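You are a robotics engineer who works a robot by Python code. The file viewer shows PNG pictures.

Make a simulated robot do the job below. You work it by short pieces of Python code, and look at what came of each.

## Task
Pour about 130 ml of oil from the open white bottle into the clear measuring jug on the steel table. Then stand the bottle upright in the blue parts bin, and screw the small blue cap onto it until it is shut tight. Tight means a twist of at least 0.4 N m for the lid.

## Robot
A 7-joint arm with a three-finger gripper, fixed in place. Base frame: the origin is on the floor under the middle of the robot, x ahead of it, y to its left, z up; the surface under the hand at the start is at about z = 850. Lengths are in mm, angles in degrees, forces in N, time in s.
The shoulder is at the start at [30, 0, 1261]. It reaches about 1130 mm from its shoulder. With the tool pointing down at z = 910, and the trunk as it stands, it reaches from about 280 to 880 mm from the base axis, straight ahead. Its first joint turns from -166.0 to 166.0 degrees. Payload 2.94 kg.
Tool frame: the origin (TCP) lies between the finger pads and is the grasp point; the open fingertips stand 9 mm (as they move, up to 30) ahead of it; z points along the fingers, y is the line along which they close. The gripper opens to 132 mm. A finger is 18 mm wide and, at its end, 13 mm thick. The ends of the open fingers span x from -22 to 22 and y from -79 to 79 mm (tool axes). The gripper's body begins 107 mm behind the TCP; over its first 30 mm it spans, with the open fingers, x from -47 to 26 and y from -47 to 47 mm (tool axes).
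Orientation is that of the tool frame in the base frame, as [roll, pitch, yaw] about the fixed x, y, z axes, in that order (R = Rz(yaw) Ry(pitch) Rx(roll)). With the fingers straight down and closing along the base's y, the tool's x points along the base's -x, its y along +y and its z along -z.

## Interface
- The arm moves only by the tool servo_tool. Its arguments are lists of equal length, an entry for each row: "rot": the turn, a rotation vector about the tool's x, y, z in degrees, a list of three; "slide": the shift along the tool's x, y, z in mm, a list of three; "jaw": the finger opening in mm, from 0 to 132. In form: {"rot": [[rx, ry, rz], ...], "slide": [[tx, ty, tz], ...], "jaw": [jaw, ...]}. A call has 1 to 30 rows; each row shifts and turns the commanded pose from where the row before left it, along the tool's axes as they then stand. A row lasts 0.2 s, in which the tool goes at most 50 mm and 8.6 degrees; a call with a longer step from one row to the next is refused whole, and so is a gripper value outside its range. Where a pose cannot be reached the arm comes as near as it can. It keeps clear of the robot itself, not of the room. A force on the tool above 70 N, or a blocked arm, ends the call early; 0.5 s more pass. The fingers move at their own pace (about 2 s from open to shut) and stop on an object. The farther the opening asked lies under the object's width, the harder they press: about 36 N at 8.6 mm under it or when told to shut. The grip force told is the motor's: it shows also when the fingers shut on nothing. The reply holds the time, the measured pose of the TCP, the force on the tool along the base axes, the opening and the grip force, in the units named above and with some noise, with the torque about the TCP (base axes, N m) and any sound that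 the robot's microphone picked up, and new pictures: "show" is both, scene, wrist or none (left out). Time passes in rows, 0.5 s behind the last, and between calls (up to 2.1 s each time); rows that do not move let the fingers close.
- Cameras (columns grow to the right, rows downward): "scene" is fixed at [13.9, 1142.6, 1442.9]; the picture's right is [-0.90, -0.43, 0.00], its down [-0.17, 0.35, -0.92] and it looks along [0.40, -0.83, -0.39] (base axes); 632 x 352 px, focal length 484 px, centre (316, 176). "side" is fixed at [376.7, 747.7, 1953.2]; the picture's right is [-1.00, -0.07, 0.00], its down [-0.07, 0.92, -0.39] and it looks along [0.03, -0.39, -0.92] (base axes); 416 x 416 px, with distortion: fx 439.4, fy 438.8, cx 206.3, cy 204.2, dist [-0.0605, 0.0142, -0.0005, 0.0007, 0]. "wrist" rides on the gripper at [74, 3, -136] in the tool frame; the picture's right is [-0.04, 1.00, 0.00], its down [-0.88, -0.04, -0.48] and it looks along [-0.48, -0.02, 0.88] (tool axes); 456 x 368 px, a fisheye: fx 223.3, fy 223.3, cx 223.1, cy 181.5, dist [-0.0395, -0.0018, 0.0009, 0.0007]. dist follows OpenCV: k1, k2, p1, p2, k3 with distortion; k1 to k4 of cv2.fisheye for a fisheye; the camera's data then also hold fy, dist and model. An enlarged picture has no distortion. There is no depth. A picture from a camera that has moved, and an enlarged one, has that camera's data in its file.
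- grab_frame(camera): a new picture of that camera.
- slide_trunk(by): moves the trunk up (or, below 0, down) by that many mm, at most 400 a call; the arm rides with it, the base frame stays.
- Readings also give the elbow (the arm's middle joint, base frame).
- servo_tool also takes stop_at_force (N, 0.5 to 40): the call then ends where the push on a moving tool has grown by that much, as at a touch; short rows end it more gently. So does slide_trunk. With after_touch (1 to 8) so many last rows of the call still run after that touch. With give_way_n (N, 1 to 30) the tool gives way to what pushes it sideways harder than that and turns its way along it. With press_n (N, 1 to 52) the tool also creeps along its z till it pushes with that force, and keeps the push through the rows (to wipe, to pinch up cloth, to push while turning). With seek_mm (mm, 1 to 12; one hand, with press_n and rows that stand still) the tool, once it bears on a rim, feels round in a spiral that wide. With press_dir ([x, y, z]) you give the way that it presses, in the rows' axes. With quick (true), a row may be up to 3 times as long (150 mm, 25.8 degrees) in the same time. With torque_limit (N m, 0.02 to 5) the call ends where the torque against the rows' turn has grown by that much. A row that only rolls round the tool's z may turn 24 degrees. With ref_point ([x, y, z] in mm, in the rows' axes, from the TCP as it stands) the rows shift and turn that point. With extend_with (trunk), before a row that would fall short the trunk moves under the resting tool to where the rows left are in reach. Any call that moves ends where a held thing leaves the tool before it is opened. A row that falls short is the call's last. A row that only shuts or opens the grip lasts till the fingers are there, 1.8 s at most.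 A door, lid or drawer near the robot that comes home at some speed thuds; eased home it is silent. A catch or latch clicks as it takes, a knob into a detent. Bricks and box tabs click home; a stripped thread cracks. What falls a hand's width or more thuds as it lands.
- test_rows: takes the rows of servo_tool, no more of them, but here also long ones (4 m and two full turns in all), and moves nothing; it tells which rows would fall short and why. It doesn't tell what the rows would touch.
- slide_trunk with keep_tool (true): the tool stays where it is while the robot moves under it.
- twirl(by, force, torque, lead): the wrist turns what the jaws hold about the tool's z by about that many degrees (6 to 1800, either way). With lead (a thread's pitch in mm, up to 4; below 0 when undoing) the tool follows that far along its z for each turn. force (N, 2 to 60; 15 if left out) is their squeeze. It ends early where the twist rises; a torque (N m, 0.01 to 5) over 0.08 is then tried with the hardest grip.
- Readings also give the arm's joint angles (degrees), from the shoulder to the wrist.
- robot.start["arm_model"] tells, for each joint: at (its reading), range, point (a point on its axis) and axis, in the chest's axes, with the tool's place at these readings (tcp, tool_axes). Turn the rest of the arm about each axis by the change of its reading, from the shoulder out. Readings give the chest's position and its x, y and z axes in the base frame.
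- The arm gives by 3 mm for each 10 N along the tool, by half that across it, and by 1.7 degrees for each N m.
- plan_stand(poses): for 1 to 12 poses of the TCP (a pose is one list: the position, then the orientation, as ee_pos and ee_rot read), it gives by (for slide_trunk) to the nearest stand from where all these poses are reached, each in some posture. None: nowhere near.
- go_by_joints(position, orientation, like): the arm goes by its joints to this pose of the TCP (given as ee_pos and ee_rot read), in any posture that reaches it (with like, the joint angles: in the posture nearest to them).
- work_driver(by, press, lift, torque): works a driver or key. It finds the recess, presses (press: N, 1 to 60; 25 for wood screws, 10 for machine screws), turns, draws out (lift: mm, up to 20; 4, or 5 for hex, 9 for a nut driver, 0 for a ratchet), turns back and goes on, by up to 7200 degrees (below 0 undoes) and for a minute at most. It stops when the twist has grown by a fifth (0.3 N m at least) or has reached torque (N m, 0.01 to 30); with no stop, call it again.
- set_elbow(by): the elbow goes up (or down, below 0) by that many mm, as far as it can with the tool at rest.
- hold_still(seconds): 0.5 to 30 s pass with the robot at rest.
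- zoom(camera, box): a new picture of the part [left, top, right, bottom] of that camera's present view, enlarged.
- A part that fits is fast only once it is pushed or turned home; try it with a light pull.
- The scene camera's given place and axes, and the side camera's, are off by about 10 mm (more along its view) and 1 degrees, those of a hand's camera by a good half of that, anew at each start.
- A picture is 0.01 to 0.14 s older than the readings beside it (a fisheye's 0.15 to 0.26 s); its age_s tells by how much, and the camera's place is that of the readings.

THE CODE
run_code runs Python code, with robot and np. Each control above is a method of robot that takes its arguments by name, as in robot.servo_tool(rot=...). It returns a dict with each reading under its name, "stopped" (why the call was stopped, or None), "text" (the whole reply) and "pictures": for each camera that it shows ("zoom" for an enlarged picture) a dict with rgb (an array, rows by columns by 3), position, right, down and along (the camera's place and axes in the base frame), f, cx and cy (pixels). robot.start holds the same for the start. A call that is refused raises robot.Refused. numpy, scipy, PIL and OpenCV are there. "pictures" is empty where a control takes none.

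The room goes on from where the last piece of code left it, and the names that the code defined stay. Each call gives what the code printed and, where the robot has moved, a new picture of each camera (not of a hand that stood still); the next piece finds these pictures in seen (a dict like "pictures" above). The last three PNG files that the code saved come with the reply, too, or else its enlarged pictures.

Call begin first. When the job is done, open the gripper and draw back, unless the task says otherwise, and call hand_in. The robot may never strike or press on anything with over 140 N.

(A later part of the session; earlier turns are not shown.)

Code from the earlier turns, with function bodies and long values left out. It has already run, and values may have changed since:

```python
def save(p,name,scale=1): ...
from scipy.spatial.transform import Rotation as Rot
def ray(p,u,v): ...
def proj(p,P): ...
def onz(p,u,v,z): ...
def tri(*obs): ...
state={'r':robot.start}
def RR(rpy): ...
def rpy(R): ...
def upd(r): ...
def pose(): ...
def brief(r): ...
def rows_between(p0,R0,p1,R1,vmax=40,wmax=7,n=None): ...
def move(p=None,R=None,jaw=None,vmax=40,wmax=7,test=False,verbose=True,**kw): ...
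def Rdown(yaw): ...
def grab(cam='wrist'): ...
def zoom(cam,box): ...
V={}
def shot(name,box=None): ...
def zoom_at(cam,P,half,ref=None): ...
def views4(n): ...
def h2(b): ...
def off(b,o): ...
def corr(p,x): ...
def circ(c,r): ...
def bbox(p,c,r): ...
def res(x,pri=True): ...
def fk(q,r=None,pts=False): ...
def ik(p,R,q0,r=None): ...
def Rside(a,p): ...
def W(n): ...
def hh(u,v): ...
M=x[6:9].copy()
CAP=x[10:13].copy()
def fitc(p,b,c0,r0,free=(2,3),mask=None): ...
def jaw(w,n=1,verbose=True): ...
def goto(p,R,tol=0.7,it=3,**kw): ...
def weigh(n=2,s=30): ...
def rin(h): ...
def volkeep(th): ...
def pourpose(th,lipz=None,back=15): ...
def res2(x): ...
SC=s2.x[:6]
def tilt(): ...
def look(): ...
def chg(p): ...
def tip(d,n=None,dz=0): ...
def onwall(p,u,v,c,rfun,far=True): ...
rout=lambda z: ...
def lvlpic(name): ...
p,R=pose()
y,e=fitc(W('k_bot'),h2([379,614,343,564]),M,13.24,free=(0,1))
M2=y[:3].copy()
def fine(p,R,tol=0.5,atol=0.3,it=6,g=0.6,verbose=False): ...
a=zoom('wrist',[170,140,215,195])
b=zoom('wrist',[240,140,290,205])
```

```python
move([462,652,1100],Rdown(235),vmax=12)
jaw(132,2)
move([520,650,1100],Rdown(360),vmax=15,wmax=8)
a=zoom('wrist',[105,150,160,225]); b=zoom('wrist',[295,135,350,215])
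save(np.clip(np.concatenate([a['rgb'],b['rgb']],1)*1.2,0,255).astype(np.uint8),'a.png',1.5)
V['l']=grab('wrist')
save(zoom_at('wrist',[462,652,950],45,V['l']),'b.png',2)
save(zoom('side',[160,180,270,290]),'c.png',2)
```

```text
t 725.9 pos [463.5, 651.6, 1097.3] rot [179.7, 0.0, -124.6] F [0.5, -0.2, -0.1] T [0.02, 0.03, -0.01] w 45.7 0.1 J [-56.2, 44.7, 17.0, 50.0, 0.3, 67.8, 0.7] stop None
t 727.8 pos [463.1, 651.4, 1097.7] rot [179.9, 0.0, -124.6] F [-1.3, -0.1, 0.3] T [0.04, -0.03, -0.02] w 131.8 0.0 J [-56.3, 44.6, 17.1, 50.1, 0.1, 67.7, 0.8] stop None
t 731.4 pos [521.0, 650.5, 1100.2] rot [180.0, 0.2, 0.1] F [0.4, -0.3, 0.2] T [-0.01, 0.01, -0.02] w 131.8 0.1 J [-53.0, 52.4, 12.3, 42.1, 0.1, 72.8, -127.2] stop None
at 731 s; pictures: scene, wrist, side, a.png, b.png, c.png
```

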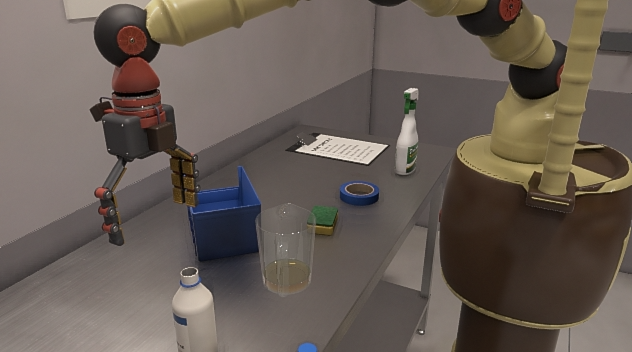

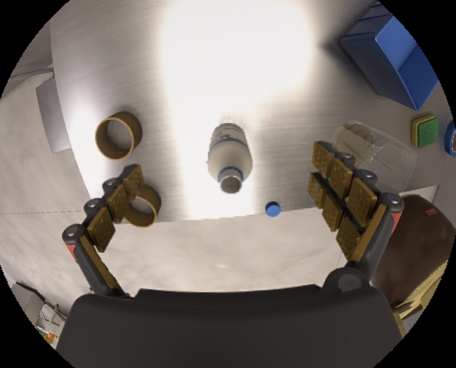

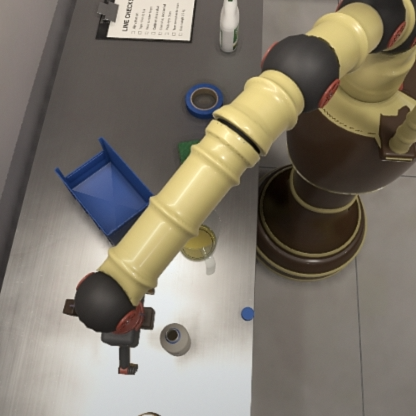

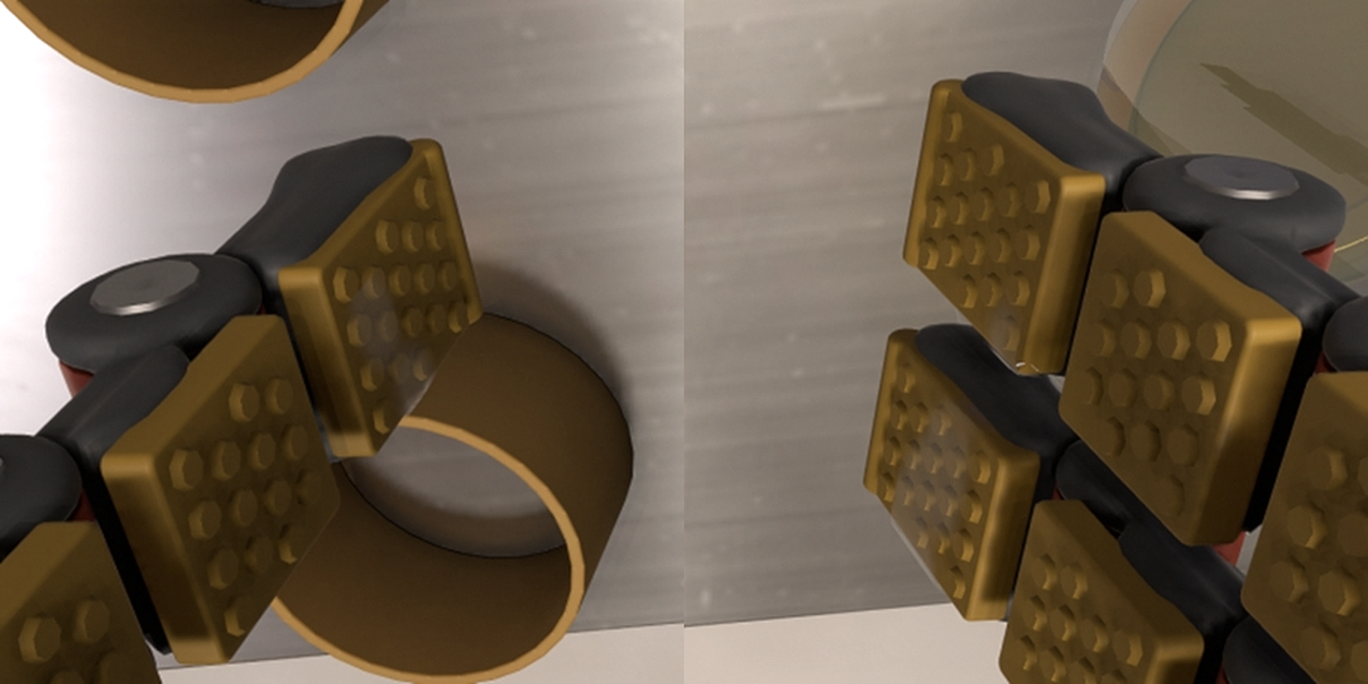

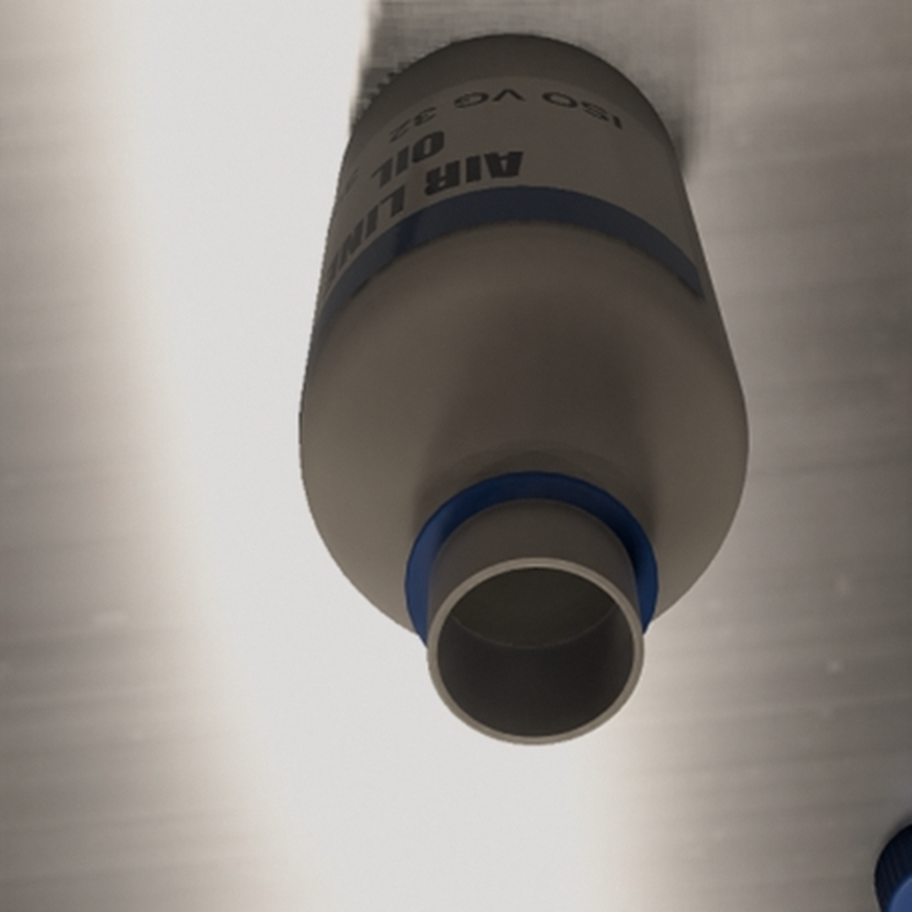

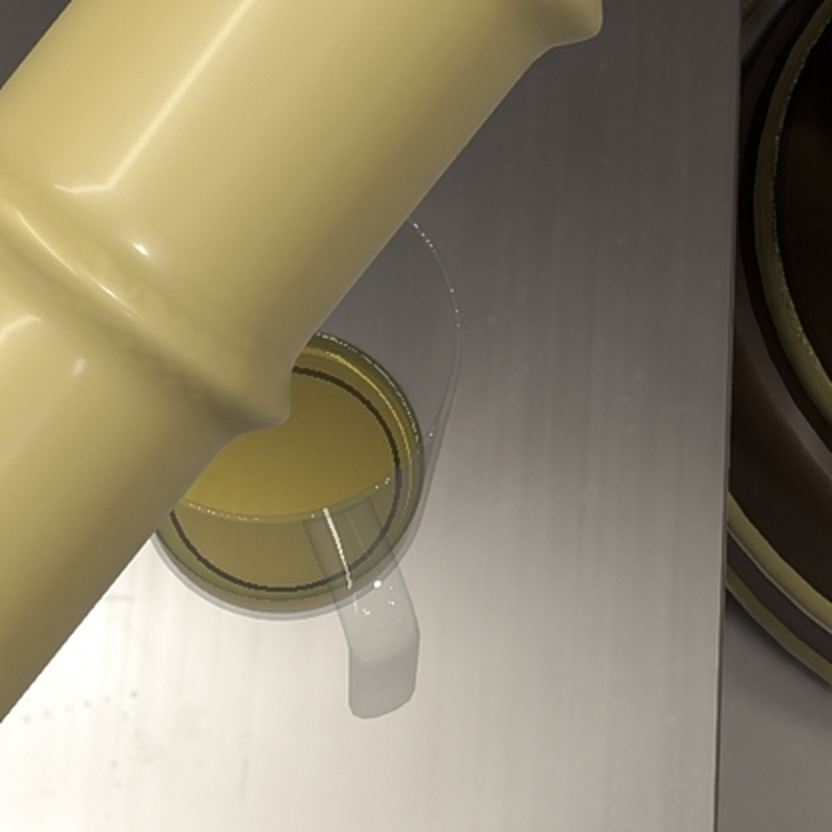

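```python
move([M2[0],M2[1],1090],Rdown(235),vmax=15,wmax=8,jaw=46)
move([M2[0],M2[1],1058],Rdown(235),vmax=8)
fine([M2[0],M2[1],1056],Rdown(235),tol=1.0,it=3)
move([M2[0],M2[1],1035],Rdown(235),vmax=4,stop_at_force=4)
fine([M2[0],M2[1],1035],Rdown(235),tol=1.0,it=3)
jaw(32,1); jaw(19,3)
r=upd(robot.hold_still(seconds=1.5)); print(r['mean force']); brief(r)
pN,RN=pose()
b0=zoom('wrist',[170,110,280,220]); save(b0,'a.png',2)
move(pN+[0,0,15],Rdown(235),vmax=4)
r=upd(robot.hold_still(seconds=4)); print(r['mean force'])
b1=zoom('wrist',[170,110,280,220]); save(b1,'b.png',2)
```

```text
t 734.9 pos [460.9, 653.0, 1091.5] rot [-179.9, -0.3, -125.1] F [0.8, -0.1, 0.3] T [-0.02, 0.01, 0.01] w 45.9 0.1 J [-56.6, 45.5, 16.6, 50.4, -0.1, 67.5, 1.7] stop None
t 736.3 pos [461.9, 652.4, 1058.0] rot [180.0, 0.2, -125.0] F [-0.8, 0.2, 0.4] T [0.02, 0.0, 0.01] w 45.9 0.1 J [-56.4, 46.3, 18.2, 51.3, 0.1, 63.7, 1.3] stop None
t 740.9 pos [460.9, 652.6, 1055.7] rot [179.6, -0.2, -124.9] F [0.5, 0.2, 0.0] T [-0.01, -0.01, 0.01] w 45.9 0.1 J [-56.4, 46.9, 17.9, 50.7, 0.4, 64.4, 1.1] stop None
t 742.5 pos [462.2, 651.5, 1035.0] rot [-179.7, -0.2, -124.9] F [0.5, 0.5, 0.6] T [0.02, -0.04, 0.0] w 45.9 0.1 J [-56.5, 47.8, 18.6, 50.8, -0.3, 62.6, 1.6] stop None
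t 747.6 pos [461.3, 651.2, 1035.5] rot [179.8, 0.0, -125.3] F [-0.6, -0.3, 1.5] T [0.0, -0.01, 0.01] w 45.9 0.0 J [-56.4, 47.6, 18.8, 51.0, 0.2, 62.2, 1.8] stop None
t 748.4 pos [461.5, 650.7, 1036.0] rot [-180.0, 0.1, -125.1] F [0.6, 0.2, -0.7] T [-0.02, 0.0, -0.08] w 31.6 0.4 J [-56.4, 47.4, 18.8, 51.2, 0.0, 62.1, 1.5] stop None
t 749.8 pos [461.1, 651.0, 1036.0] rot [-180.0, 0.0, -125.1] F [0.6, -1.0, 0.8] T [-0.03, -0.02, -0.02] w 25.3 21.6 J [-56.5, 47.6, 18.8, 51.0, 0.0, 62.3, 1.6] stop None
[0.6, -0.26, 0.34]
t 751.3 pos [461.1, 651.0, 1036.0] rot [-180.0, 0.1, -125.1] F [1.0, 0.1, 1.3] T [-0.03, -0.02, -0.01] w 25.3 20.9 J [-56.5, 47.6, 18.8, 51.1, 0.0, 62.2, 1.6] stop None
t 752.5 pos [461.2, 652.5, 1050.7] rot [-180.0, 0.0, -125.1] F [0.5, -1.1, -1.4] T [-0.05, 0.0, -0.01] w 25.3 21.0 J [-56.5, 46.8, 18.3, 51.1, 0.1, 63.4, 1.6] stop None
[-0.09, -0.11, -1.19]
at 757 s; pictures: scene, wrist, side, a.png, b.png
```

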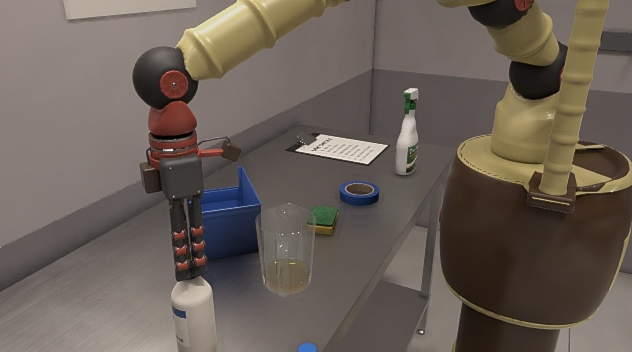

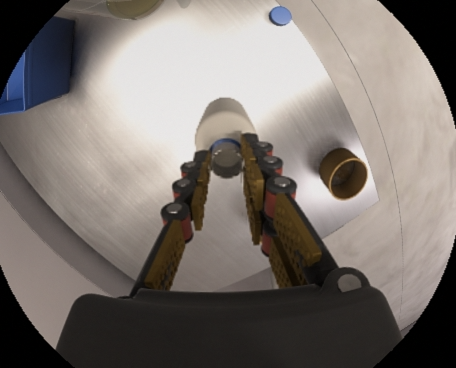

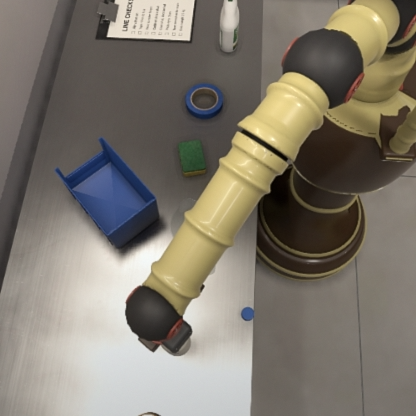

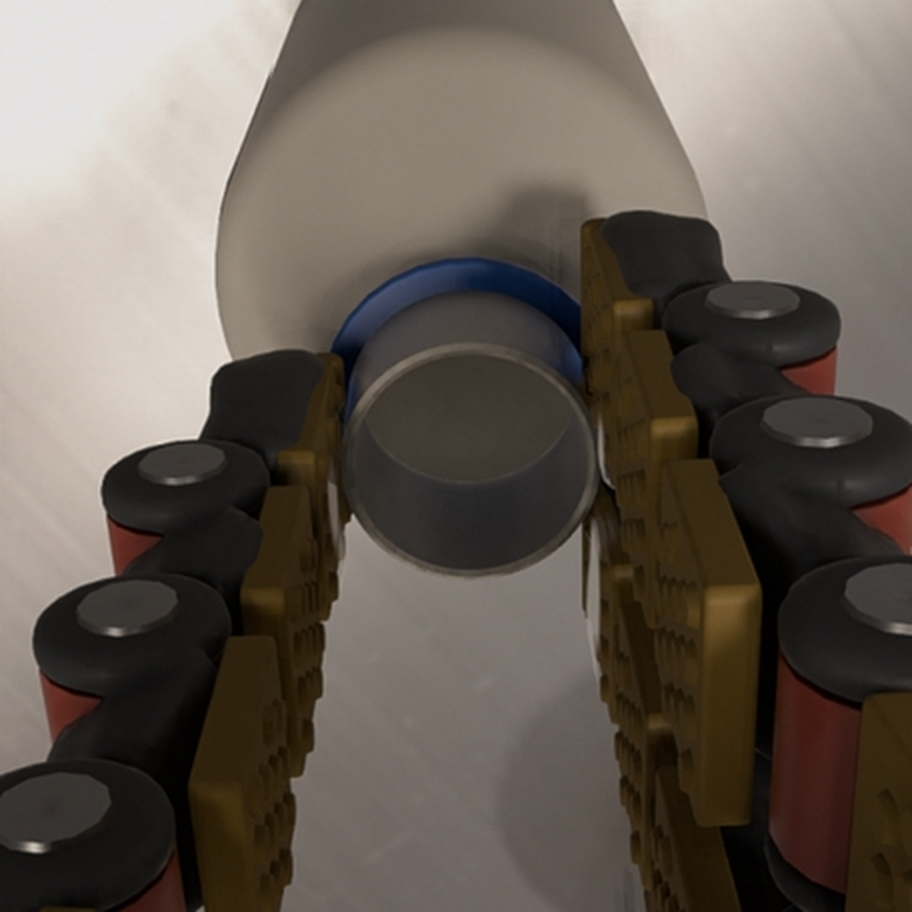

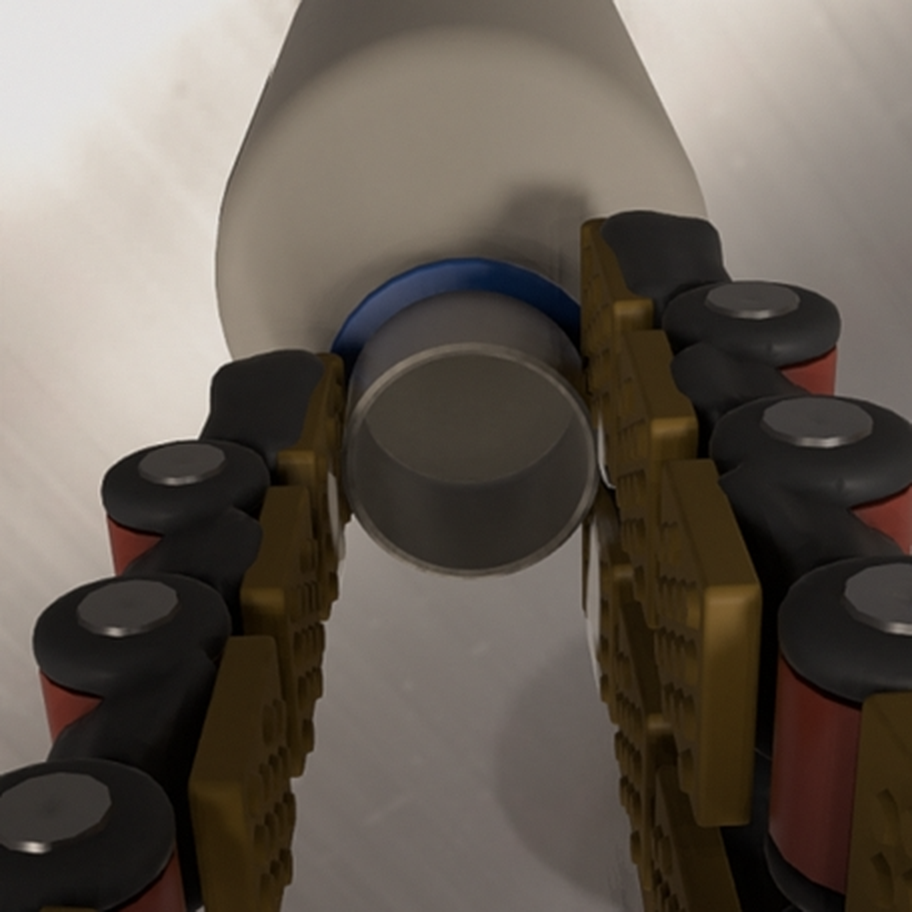

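```python
g,h=W('g_bin'),W('h_bin')
BC=[]
for a,b in [((668,189),(596,781)),((901,484),(293,815)),((498,872),(137,251)),((268,674),(524,194))]:
    X,e=tri((g,*hh(*a)),(h,*hh(*b))); print(X,e); BC.append(X)
B=np.mean(BC,0); print(B)
move([462,652,1205],Rdown(235),vmax=15)
move([600,500,1205],Rdown(235),vmax=18)
move([B[0]-8,B[1]+8,1205],Rdown(225),vmax=18)
move([B[0]-8,B[1]+8,1075],Rdown(225),vmax=8,stop_at_force=5)
```

```text
[548.13 327.48 855.26] [0.5, 0.5]
[642.45 423.19 851.14] [0.6, 0.6]
[797.73 266.28 851.97] [0.4, 0.4]
[702.36 172.23 854.67] [0.0, 0.0]
[672.67 297.29 853.26]
t 759.2 pos [463.2, 651.1, 1204.3] rot [179.9, 0.0, -125.1] F [0.0, 0.0, -1.2] T [0.0, -0.04, 0.01] w 25.3 20.3 J [-56.4, 43.1, 11.2, 47.3, 0.1, 78.1, 1.5] stop None
t 762.0 pos [600.9, 499.2, 1206.8] rot [-179.6, 0.1, -125.0] F [0.2, -0.3, -1.1] T [-0.01, 0.0, -0.01] w 25.3 21.0 J [-41.3, 37.5, 13.9, 53.4, -0.4, 74.7, -13.4] stop None
t 764.9 pos [662.3, 306.8, 1204.0] rot [-179.7, -0.2, -134.8] F [0.4, -0.3, -1.2] T [-0.02, -0.01, -0.02] w 25.3 21.0 J [-25.9, 27.7, 18.5, 64.3, -0.3, 69.3, -19.2] stop None
t 770.4 pos [665.8, 305.1, 1074.2] rot [179.8, -0.2, -134.8] F [0.3, 0.2, -1.3] T [0.0, 0.05, 0.02] w 25.3 20.8 J [-25.5, 32.3, 24.2, 66.6, 0.2, 56.8, -19.8] stop None
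at 770 s; pictures: scene, wrist, side
```

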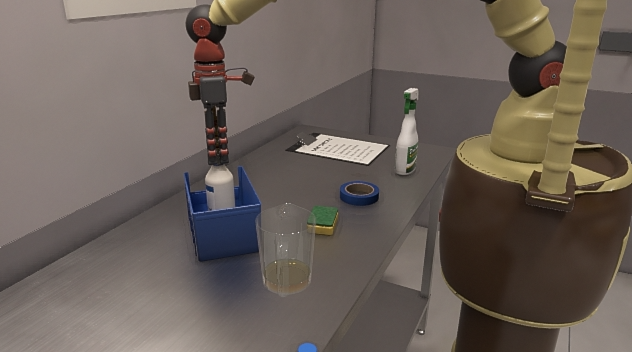

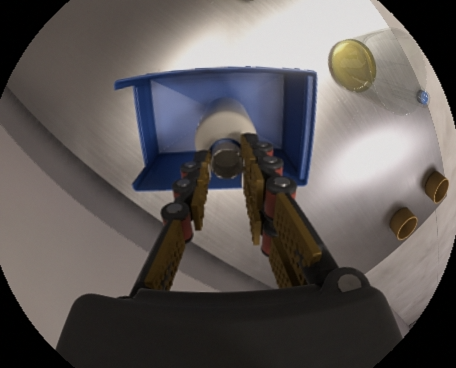

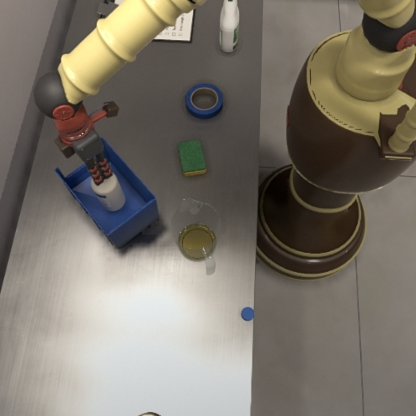

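```python
PB=np.array([B[0]-8,B[1]+8])
move([*PB,1052],Rdown(225),vmax=5,stop_at_force=4)
r=move([*PB,1033],Rdown(225),vmax=1.2,stop_at_force=3)
r=upd(robot.hold_still(seconds=2)); print(r['mean force'],r['ee_pos'])
def tq(n=6):
    o=[];f=[]
    for i in range(n):
        r=upd(robot.hold_still(seconds=0.5)); o.append(r['torque']); f.append(r['mean force'])
    print('T',np.mean(o,0).round(3).tolist(),'F',np.mean(f,0).round(1),'pos',r['ee_pos'],r['ee_rot'],'w',r['grip_width'],r['gripper_force']); return np.mean(o,0),np.mean(f,0)
jaw(10,2)
Z=[0,0,0]
r=upd(robot.servo_tool(rot=[Z]*8,slide=[Z]*8,jaw=[10]*8,press_n=15)); print(r['text']); tq(3)
r=upd(robot.servo_tool(rot=[[0,0,1.5]]*8,slide=[Z]*8,jaw=[10]*8,press_n=15)); brief(r); tq()
save(zoom('wrist',[170,110,280,220]),'a.png',2)
```

```text
t 772.1 pos [664.5, 305.3, 1052.2] rot [179.9, 0.2, -135.2] F [-0.2, 0.0, -0.2] T [0.02, -0.02, -0.02] w 25.3 21.4 J [-25.6, 32.9, 25.2, 67.1, 0.2, 54.2, -19.3] stop None
t 775.7 pos [663.9, 304.7, 1039.3] rot [179.9, 0.3, -135.2] F [-0.5, 0.8, 1.5] T [0.06, 0.01, -0.02] w 25.3 21.5 J [-25.5, 33.6, 25.8, 67.0, 0.3, 53.0, -19.4] stop stopped in row 16: the force on the tool changed by as much as was asked; the commanded pose now lies on the row's line, as far along as the tool got
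[-0.17, -0.23, 0.06] [664.3, 306.0, 1040.2]
t 778.4 pos [664.2, 305.5, 1040.2] rot [179.9, 0.1, -135.2] F [1.0, -0.6, 0.1] T [-0.05, -0.04, 0.01] w 24.9 35.1 J [-25.6, 33.8, 25.7, 66.9, 0.2, 53.2, -19.3] stop None
clock: 780.2
ee_pos: [664.9, 306.1, 1038.7]
ee_rot: [-180.0, 0.1, -135.2]
wrist_force: [-2.3, -1.4, 14.6]
mean force: [-1.5, -1.25, 12.3]
torque: [-0.04, 0.06, -0.03]
grip_width: 24.9
gripper_force: 35.3
joint angles: [-25.6, 34.6, 25.4, 66.1, 0.1, 53.6, -19.2]
elbow: [341.6, 148.1, 1523.1]
joints allow a turn about the tool's z of: [190.0, -150.0]
trunk travel left (down, up): [-324.0, 216.0]
chest position: [4.1, 2.9, 1258.3]
chest axes: [[1.0, 0.0, -0.0036], [0.0, 1.0, -0.0024], [0.0036, 0.0024, 1.0]]
T [-0.073, 0.09, 0.013] F [-1.8 -1.2 13.7] pos [665.0, 306.1, 1038.7] [-180.0, 0.1, -135.2] w 24.9 34.0
t 783.9 pos [665.1, 306.3, 1038.5] rot [-179.9, 0.5, -146.6] F [0.3, -0.8, 13.8] T [-0.04, 0.05, 0.13] w 24.9 34.7 J [-25.7, 34.2, 25.6, 66.5, 0.1, 52.9, -7.8] stop None
T [-0.038, 0.04, 0.02] F [ 0.4 -0.7 14.3] pos [665.2, 306.4, 1038.5] [-179.9, 0.5, -146.8] w 24.9 35.2
at 787 s; pictures: scene, wrist, side, a.png
```

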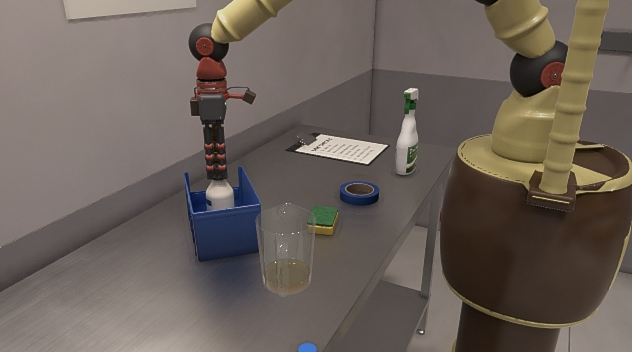

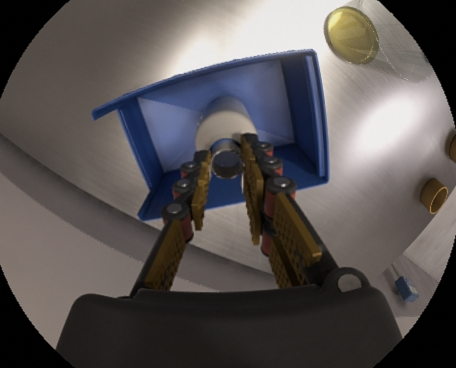

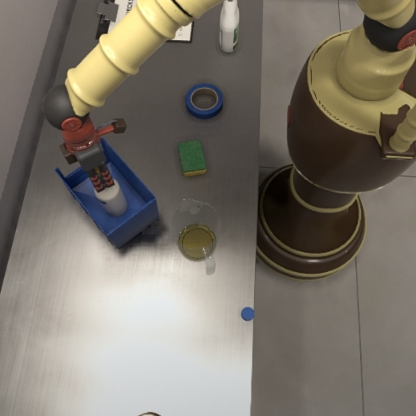

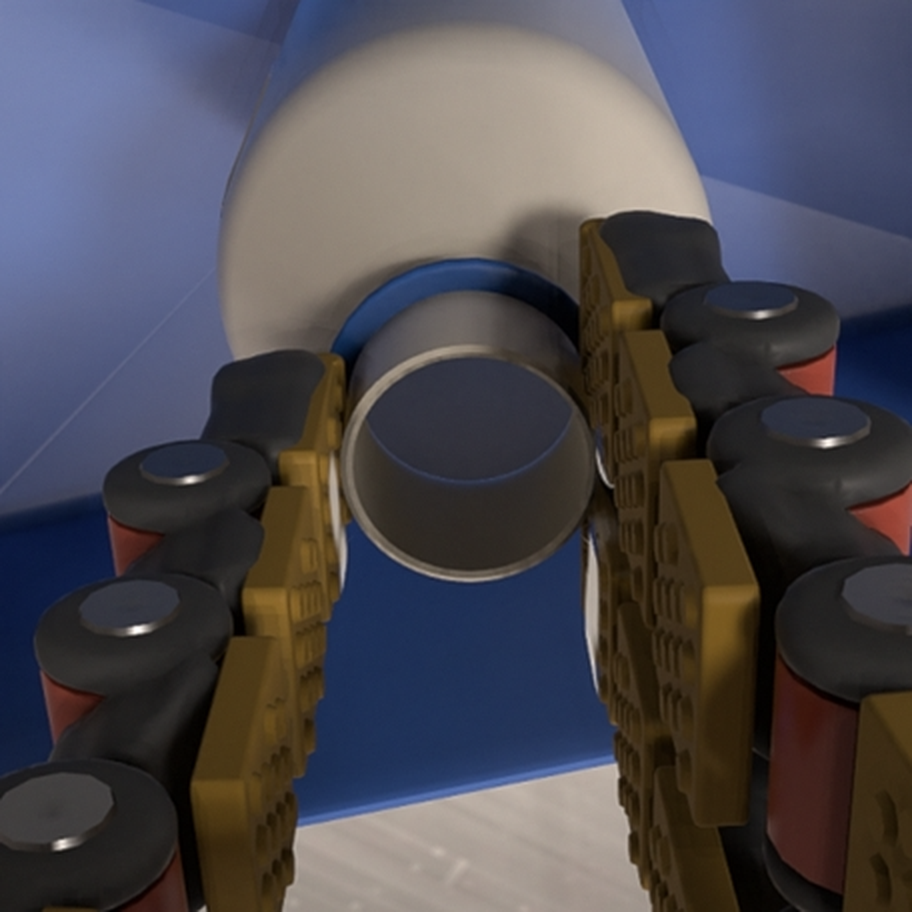

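```python
r=upd(robot.servo_tool(rot=[Z]*8,slide=[Z]*8,jaw=[10]*8,press_n=30)); brief(r)
for lim in (0.2,0.28,0.36,0.44,0.52):
    upd(robot.hold_still(seconds=3))
    r=upd(robot.servo_tool(rot=[[0,0,1.5]]*8,slide=[Z]*8,jaw=[10]*8,press_n=30,torque_limit=lim)); print(lim); brief(r)
    if not r['stopped']: break
tq(3)
save(zoom('wrist',[170,110,280,220]),'a.png',2)
```

```text
t 788.7 pos [668.0, 307.0, 1034.3] rot [-180.0, 0.5, -146.9] F [-3.4, -1.9, 29.1] T [0.01, 0.16, 0.01] w 24.9 34.2 J [-25.6, 35.2, 25.4, 65.7, 0.3, 52.9, -7.8] stop None
0.2
t 793.5 pos [670.6, 308.3, 1035.1] rot [179.8, 0.7, -151.1] F [-0.3, 0.2, 1.7] T [0.08, -0.13, 0.0] w 24.9 35.1 J [-25.6, 34.5, 25.5, 66.3, 0.3, 52.7, -3.4] stop stopped in row 5: the torque grew by the amount asked; the commanded pose is now the measured one
0.28
t 799.2 pos [670.4, 310.6, 1034.3] rot [179.4, 1.1, -162.7] F [-3.3, 0.1, 27.6] T [0.05, 0.1, 0.1] w 24.9 34.3 J [-25.6, 35.5, 25.3, 65.3, 0.6, 52.4, 7.9] stop None
T [0.02, 0.053, 0.0] F [-3.   0.5 28.1] pos [670.4, 310.7, 1034.3] [179.4, 1.3, -162.8] w 24.9 34.9
at 801 s; pictures: scene, wrist, side, a.png
```

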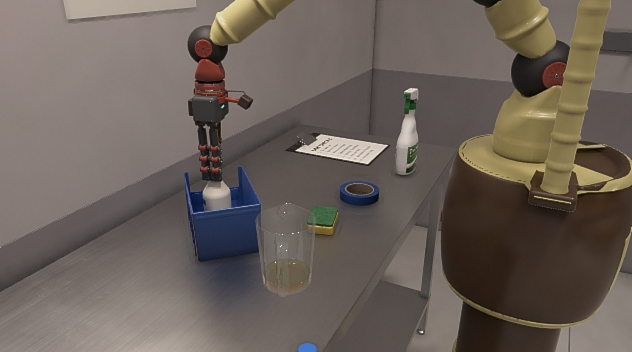

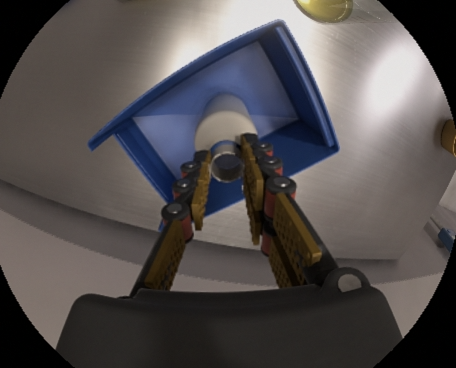

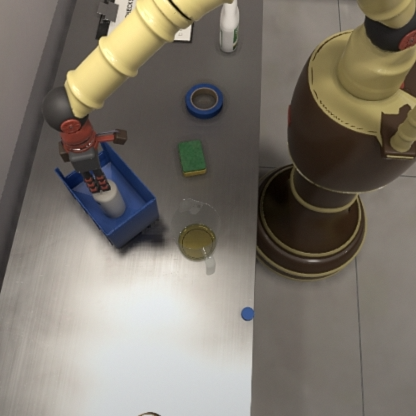

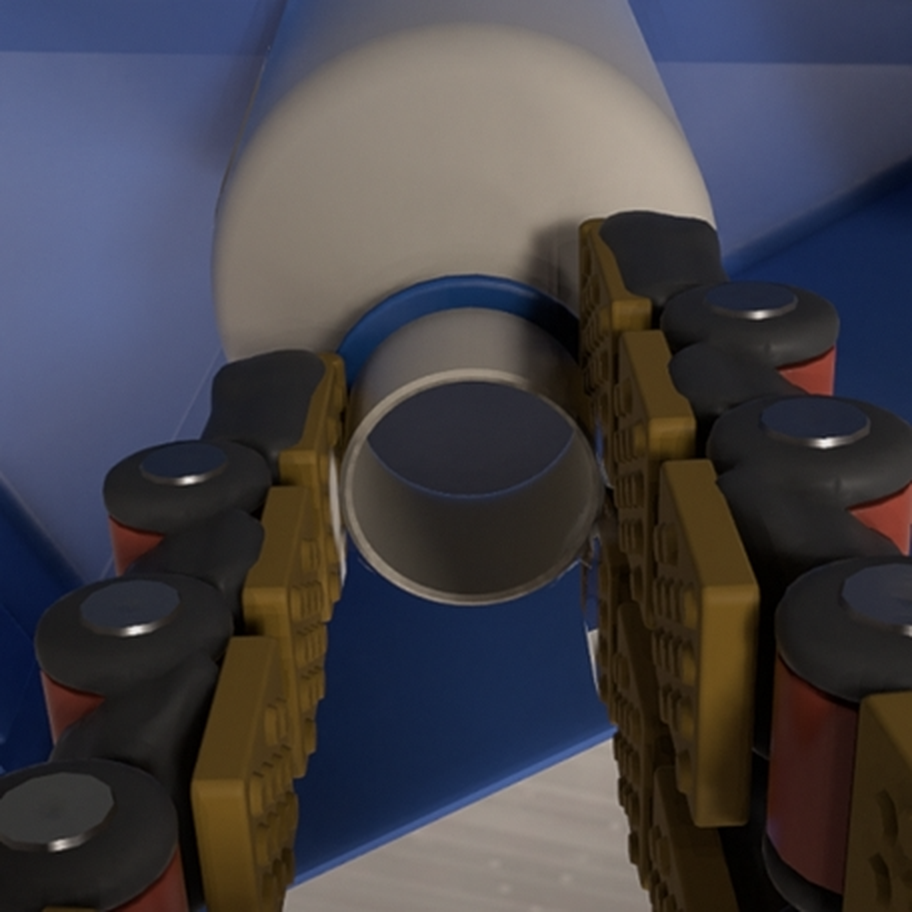

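```python
p,R=pose()
move(p+[0,0,6],R,vmax=2)
goto([*PB,1042],Rdown(197),vmax=3,it=1)
s0=zoom('scene',[185,165,255,235])
move([*PB,1042],Rdown(280),wmax=6)
s1=zoom('scene',[185,165,255,235])
r=move([*PB,1030],Rdown(280),vmax=1.2,stop_at_force=3)
r=upd(robot.servo_tool(rot=[Z]*8,slide=[Z]*8,jaw=[10]*8,press_n=30)); brief(r)
s2=zoom('scene',[185,165,255,235])
r=upd(robot.servo_tool(rot=[[0,0,3]]*8,slide=[Z]*8,jaw=[10]*8,press_n=30)); brief(r)
s3=zoom('scene',[185,165,255,235])
save(np.concatenate([q['rgb'][:,166:466] for q in (s0,s1,s2,s3)],1),'a.png',1.2)
```

```text
t 801.4 pos [671.0, 310.1, 1035.4] rot [179.5, 1.3, -162.8] F [-1.5, 0.5, 16.7] T [0.09, -0.13, 0.0] w 24.9 34.8 J [-25.6, 35.0, 25.5, 65.9, 0.5, 52.0, 8.1] stop None
t 803.2 pos [661.8, 305.8, 1036.7] rot [-179.7, -0.6, -162.7] F [0.1, 0.1, -1.1] T [-0.02, 0.0, -0.03] w 24.9 34.4 J [-25.7, 34.2, 25.5, 66.7, -0.2, 53.9, 8.6] stop None
t 806.3 pos [667.0, 303.0, 1042.9] rot [179.7, 0.4, -80.3] F [0.5, 0.0, -0.8] T [0.01, 0.0, -0.01] w 24.9 34.7 J [-25.3, 34.0, 25.2, 66.7, 0.7, 54.0, -74.8] stop None
t 808.9 pos [664.3, 305.5, 1035.1] rot [-180.0, 0.2, -80.1] F [-0.2, -0.4, 0.1] T [0.03, 0.0, -0.01] w 24.9 34.8 J [-25.5, 34.0, 25.7, 67.0, 0.3, 52.8, -74.5] stop stopped in row 11: the force on the tool changed by as much as was asked; the commanded pose now lies on the row's line, as far along as the tool got
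t 811.0 pos [665.8, 306.1, 1033.7] rot [179.7, 0.3, -80.3] F [-5.7, 0.0, 28.3] T [-0.11, 0.43, -0.01] w 24.9 35.1 J [-25.5, 35.7, 25.1, 65.3, 0.5, 53.9, -74.6] stop None
t 813.0 pos [668.5, 306.7, 1034.0] rot [-179.6, 0.4, -103.4] F [0.2, -1.0, 28.1] T [-0.1, 0.15, 0.21] w 24.9 33.9 J [-25.7, 35.3, 25.3, 65.7, -0.1, 52.9, -50.9] stop None
at 813 s; pictures: scene, wrist, side, a.png
```

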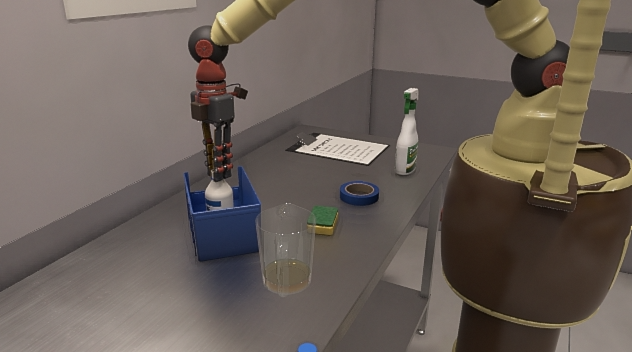

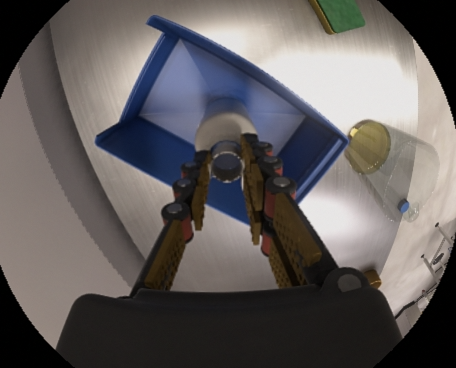

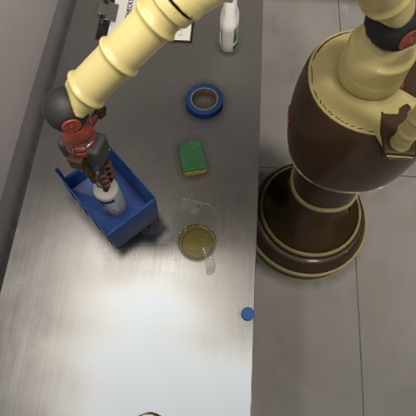

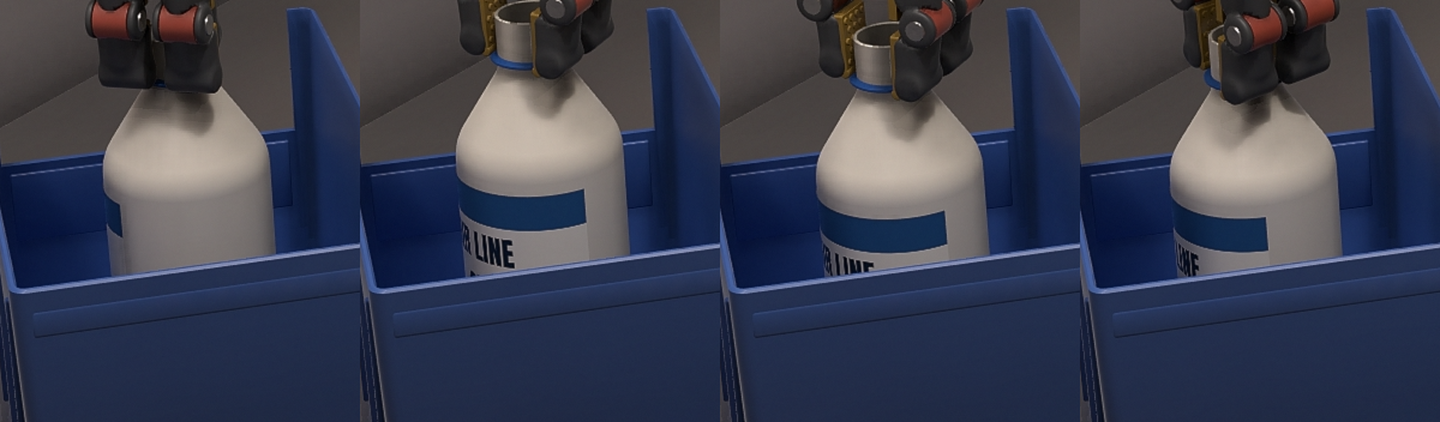

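```python
for lim in (0.34,0.39,0.43,0.47,0.52):
    r=upd(robot.servo_tool(rot=[Z]*12,slide=[Z]*12,jaw=[10]*12,press_n=50)); print(r['mean force'],r['torque'])
    r=upd(robot.servo_tool(rot=[[0,0,2]]*7,slide=[Z]*7,jaw=[10]*7,press_n=50,torque_limit=lim)); print(lim); brief(r)
    if not r['stopped']: break
tq(2)
save(zoom('wrist',[170,110,280,220]),'a.png',1)
save(zoom('scene',[185,165,255,235]),'b.png',1)
```

```text
[-2.0, -2.58, 44.85] [-0.06, 0.12, 0.03]
0.34
t 819.1 pos [668.7, 308.9, 1024.9] rot [-179.4, 1.1, -117.0] F [-2.5, -0.8, 48.9] T [0.15, 0.24, 0.37] w 27.7 35.7 J [-25.5, 36.5, 25.5, 65.1, 0.5, 51.8, -37.7] stop None
T [0.135, 0.32, 0.135] F [-3.6 -0.9 49. ] pos [668.9, 309.2, 1024.9] [-179.5, 1.1, -117.9] w 27.7 35.7
at 820 s; pictures: scene, wrist, side, a.png, b.png
```

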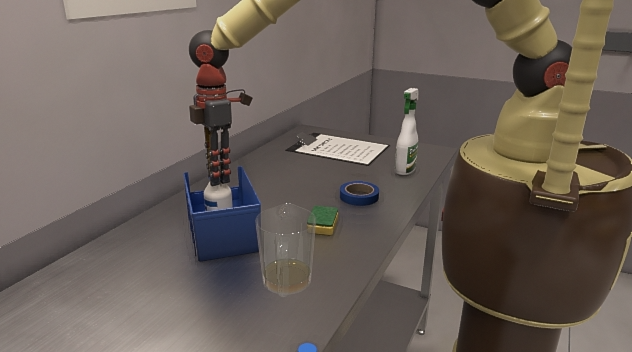

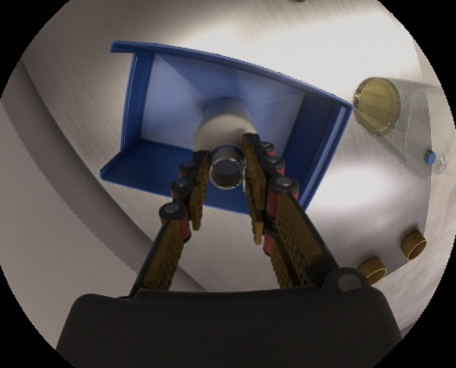

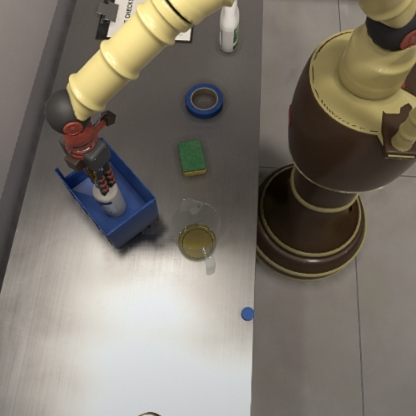

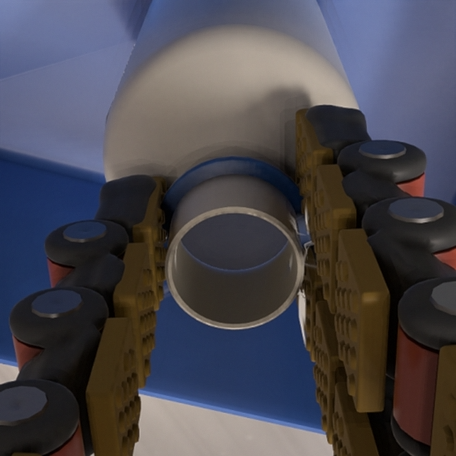

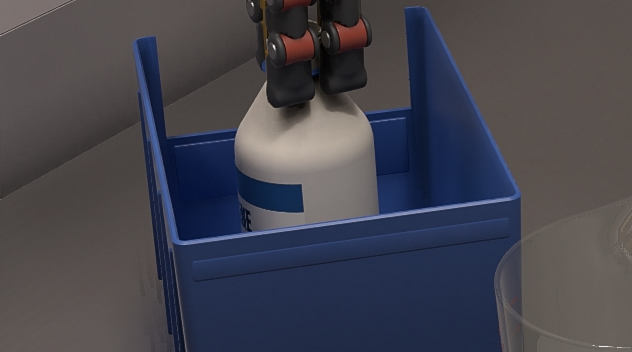

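```python
r=upd(robot.servo_tool(rot=[Z]*12,slide=[Z]*12,jaw=[10]*12,press_n=3)); brief(r)
p,R=pose()
move(p+[0,0,4],R,vmax=2)
p,R=pose()
move([p[0],p[1],p[2]+2],Rdown(242),vmax=2,wmax=0.5)
move([p[0],p[1],p[2]-10],Rdown(242),vmax=1,stop_at_force=2.5)
tq(2)
jaw(32,2); jaw(55,2)
p,R=pose()
move([p[0],p[1],1075],R,vmax=8)
shot('m'); V['m_bot']=zoom_at('wrist',[p[0],p[1],1023],40,V['m']); save(V['m_bot'],'a.png',2)
save(zoom('scene',[185,165,255,235]),'b.png',2)
```

```text
t 822.7 pos [663.0, 304.8, 1025.9] rot [-179.6, 0.0, -118.0] F [1.2, 0.2, 2.2] T [-0.01, -0.09, 0.04] w 27.1 35.6 J [-25.8, 34.6, 26.0, 66.9, -0.4, 51.9, -36.0] stop None
t 823.6 pos [663.8, 305.4, 1027.3] rot [-179.7, -0.1, -118.1] F [0.5, 0.2, -1.1] T [0.02, 0.0, 0.04] w 27.1 36.3 J [-25.7, 34.4, 25.9, 67.0, -0.2, 52.2, -36.1] stop None
t 824.2 pos [664.4, 306.1, 1029.1] rot [179.8, 0.2, -118.1] F [0.3, 0.5, -0.3] T [0.0, 0.0, 0.0] w 27.1 35.8 J [-25.5, 34.4, 25.8, 66.9, 0.4, 52.5, -36.6] stop None
t 826.2 pos [664.3, 303.9, 1026.5] rot [179.8, 0.2, -118.0] F [0.8, 0.3, 0.6] T [0.01, -0.06, -0.01] w 27.1 35.9 J [-25.5, 34.6, 26.0, 67.0, 0.4, 52.0, -36.7] stop stopped in row 8: the force on the tool changed by as much as was asked; the commanded pose now lies on the row's line, as far along as the tool got
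T [0.025, -0.055, 0.01] F [0.2 0.4 0.5] pos [664.2, 303.9, 1026.5] [179.9, 0.2, -118.0] w 27.1 36.1
t 828.2 pos [664.4, 304.0, 1026.4] rot [179.8, 0.1, -118.0] F [-0.4, -0.6, 0.9] T [0.01, -0.04, 0.0] w 31.5 0.6 J [-25.5, 34.7, 25.9, 66.9, 0.3, 52.2, -36.7] stop None
t 829.5 pos [663.9, 304.3, 1026.4] rot [179.8, 0.0, -118.0] F [0.0, 0.1, -0.4] T [0.02, 0.02, 0.04] w 54.9 0.1 J [-25.5, 34.7, 25.9, 66.9, 0.3, 52.2, -36.6] stop None
t 831.4 pos [664.3, 303.2, 1073.9] rot [179.8, 0.0, -118.0] F [-0.3, -0.3, -0.2] T [-0.01, 0.0, 0.0] w 54.3 0.0 J [-25.5, 32.1, 24.2, 67.1, 0.3, 56.4, -36.6] stop None
at 832 s; pictures: scene, wrist, side, a.png, b.png
```

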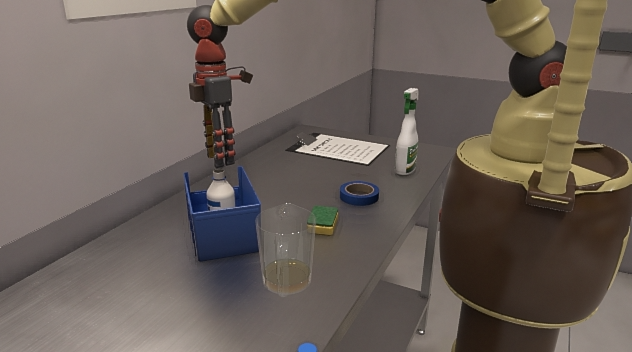

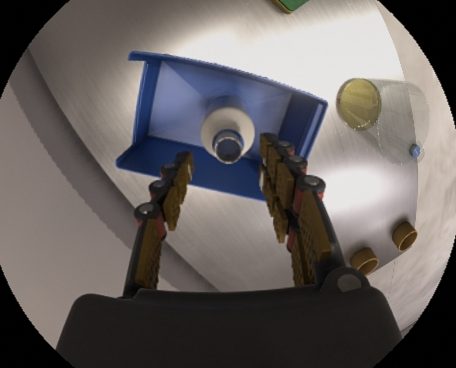

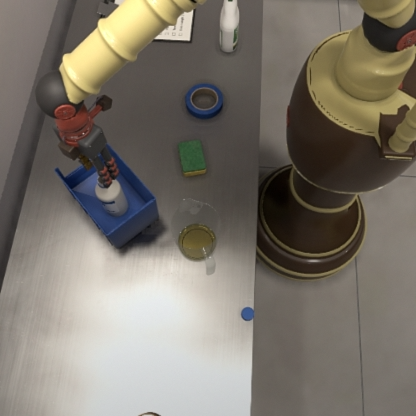

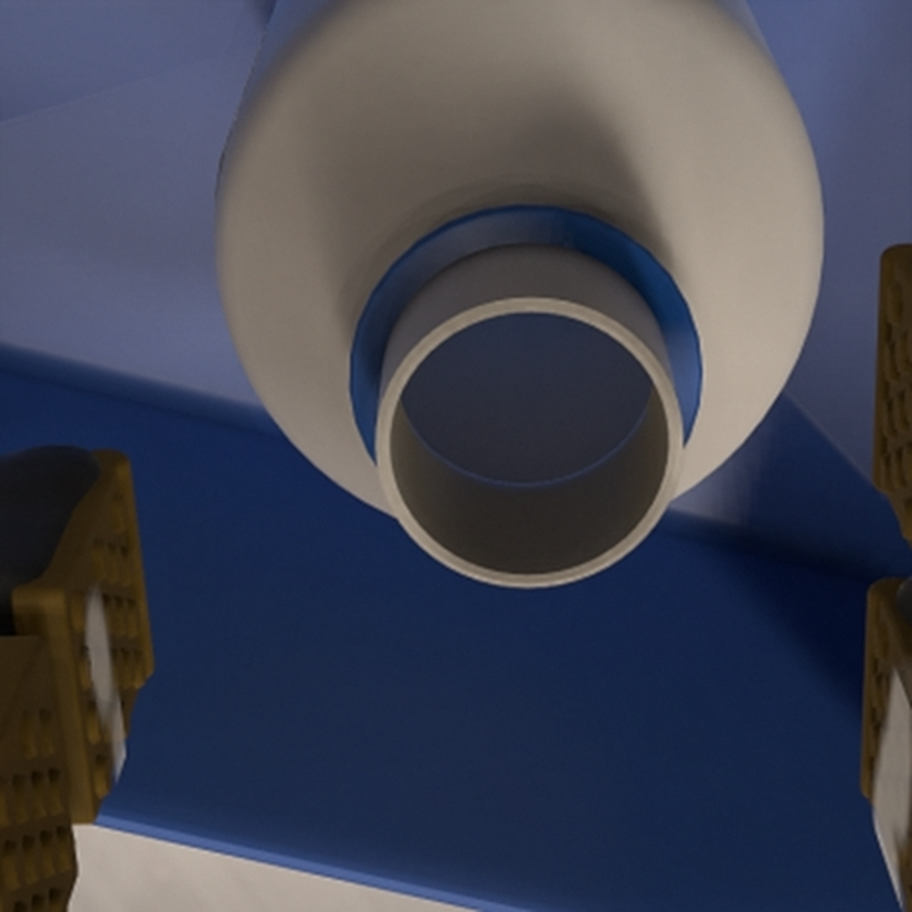

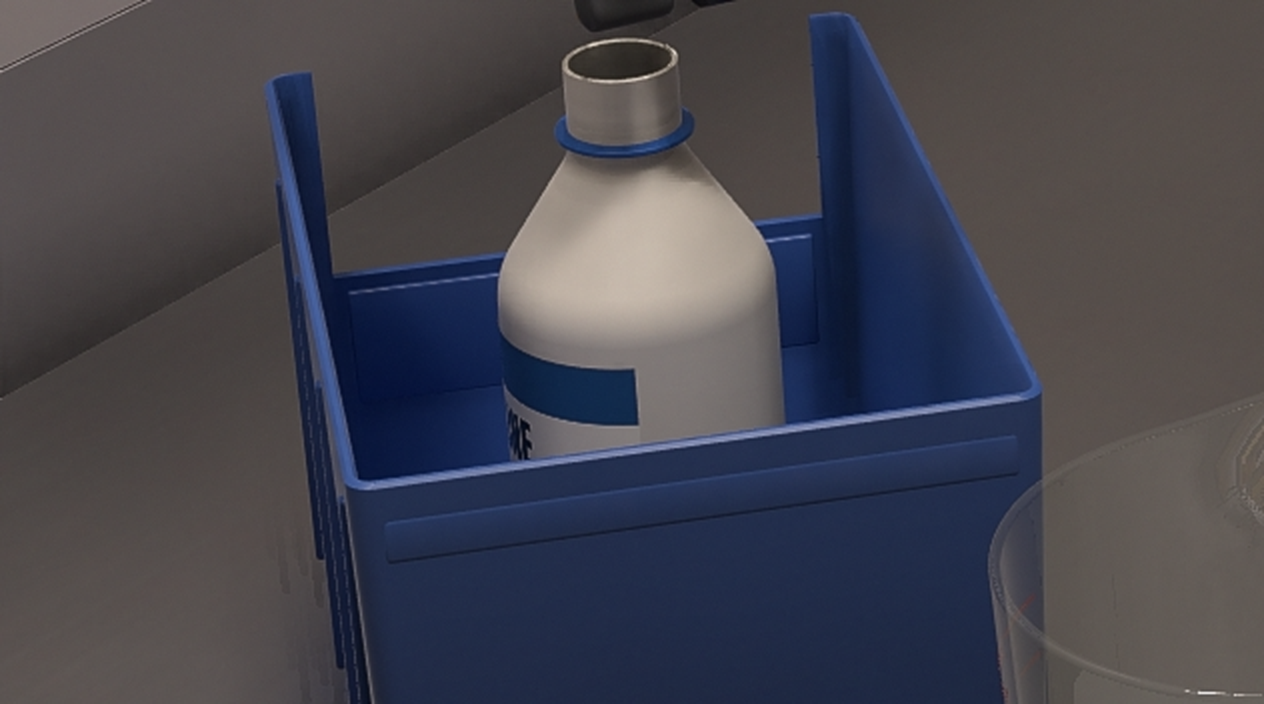

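```python
y,e=fitc(W('m_bot'),h2([376,684,297,588]),[664,304,1023],13.24,free=(0,1,2)); print(y,e)
y,e=fitc(W('m_bot'),h2([376,684,297,588]),[664,304,1023],13.24,free=(0,1)); print(y,e); M3=y[:3].copy()
move([664,304,1130],Rdown(242),vmax=20)
move([480,540,1130],Rdown(200),vmax=30)
move([CAP[0],CAP[1],1100],Rdown(180),vmax=30)
move([CAP[0],CAP[1],930],Rdown(180),vmax=20,stop_at_force=8)
shot('n'); V['n_cap']=zoom_at('wrist',CAP,35,V['n']); save(V['n_cap'],'a.png',2)
```

```text
[ 663.3   306.96 1022.75   13.24] [-0.07  0.07  0.08 -0.08]
[ 663.26  306.88 1023.     13.24] [-0.17  0.17 -0.    0.02]
t 833.0 pos [662.7, 306.1, 1128.8] rot [179.8, 0.1, -118.0] F [0.8, 1.0, 0.4] T [0.02, -0.02, 0.0] w 54.2 0.1 J [-25.6, 29.6, 21.9, 66.6, 0.3, 61.6, -36.5] stop None
t 835.5 pos [479.3, 538.7, 1130.2] rot [-179.5, 0.2, -159.8] F [0.2, -0.3, 0.6] T [-0.02, 0.0, 0.01] w 54.2 0.0 J [-50.3, 29.3, 22.0, 67.0, -0.5, 61.4, 30.4] stop None
t 837.4 pos [298.1, 571.1, 1099.7] rot [179.6, -0.1, 179.7] F [0.3, 0.1, 0.1] T [0.01, 0.0, 0.01] w 54.9 0.1 J [-64.8, 19.5, 28.3, 79.8, 0.2, 51.7, 64.9] stop None
t 844.6 pos [296.0, 568.6, 929.6] rot [-180.0, 0.0, -179.8] F [0.3, 0.9, -0.3] T [-0.06, 0.0, -0.01] w 54.2 0.1 J [-65.0, 31.1, 34.6, 77.0, 0.0, 37.0, 64.8] stop None
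at 845 s; pictures: scene, wrist, side, a.png
```

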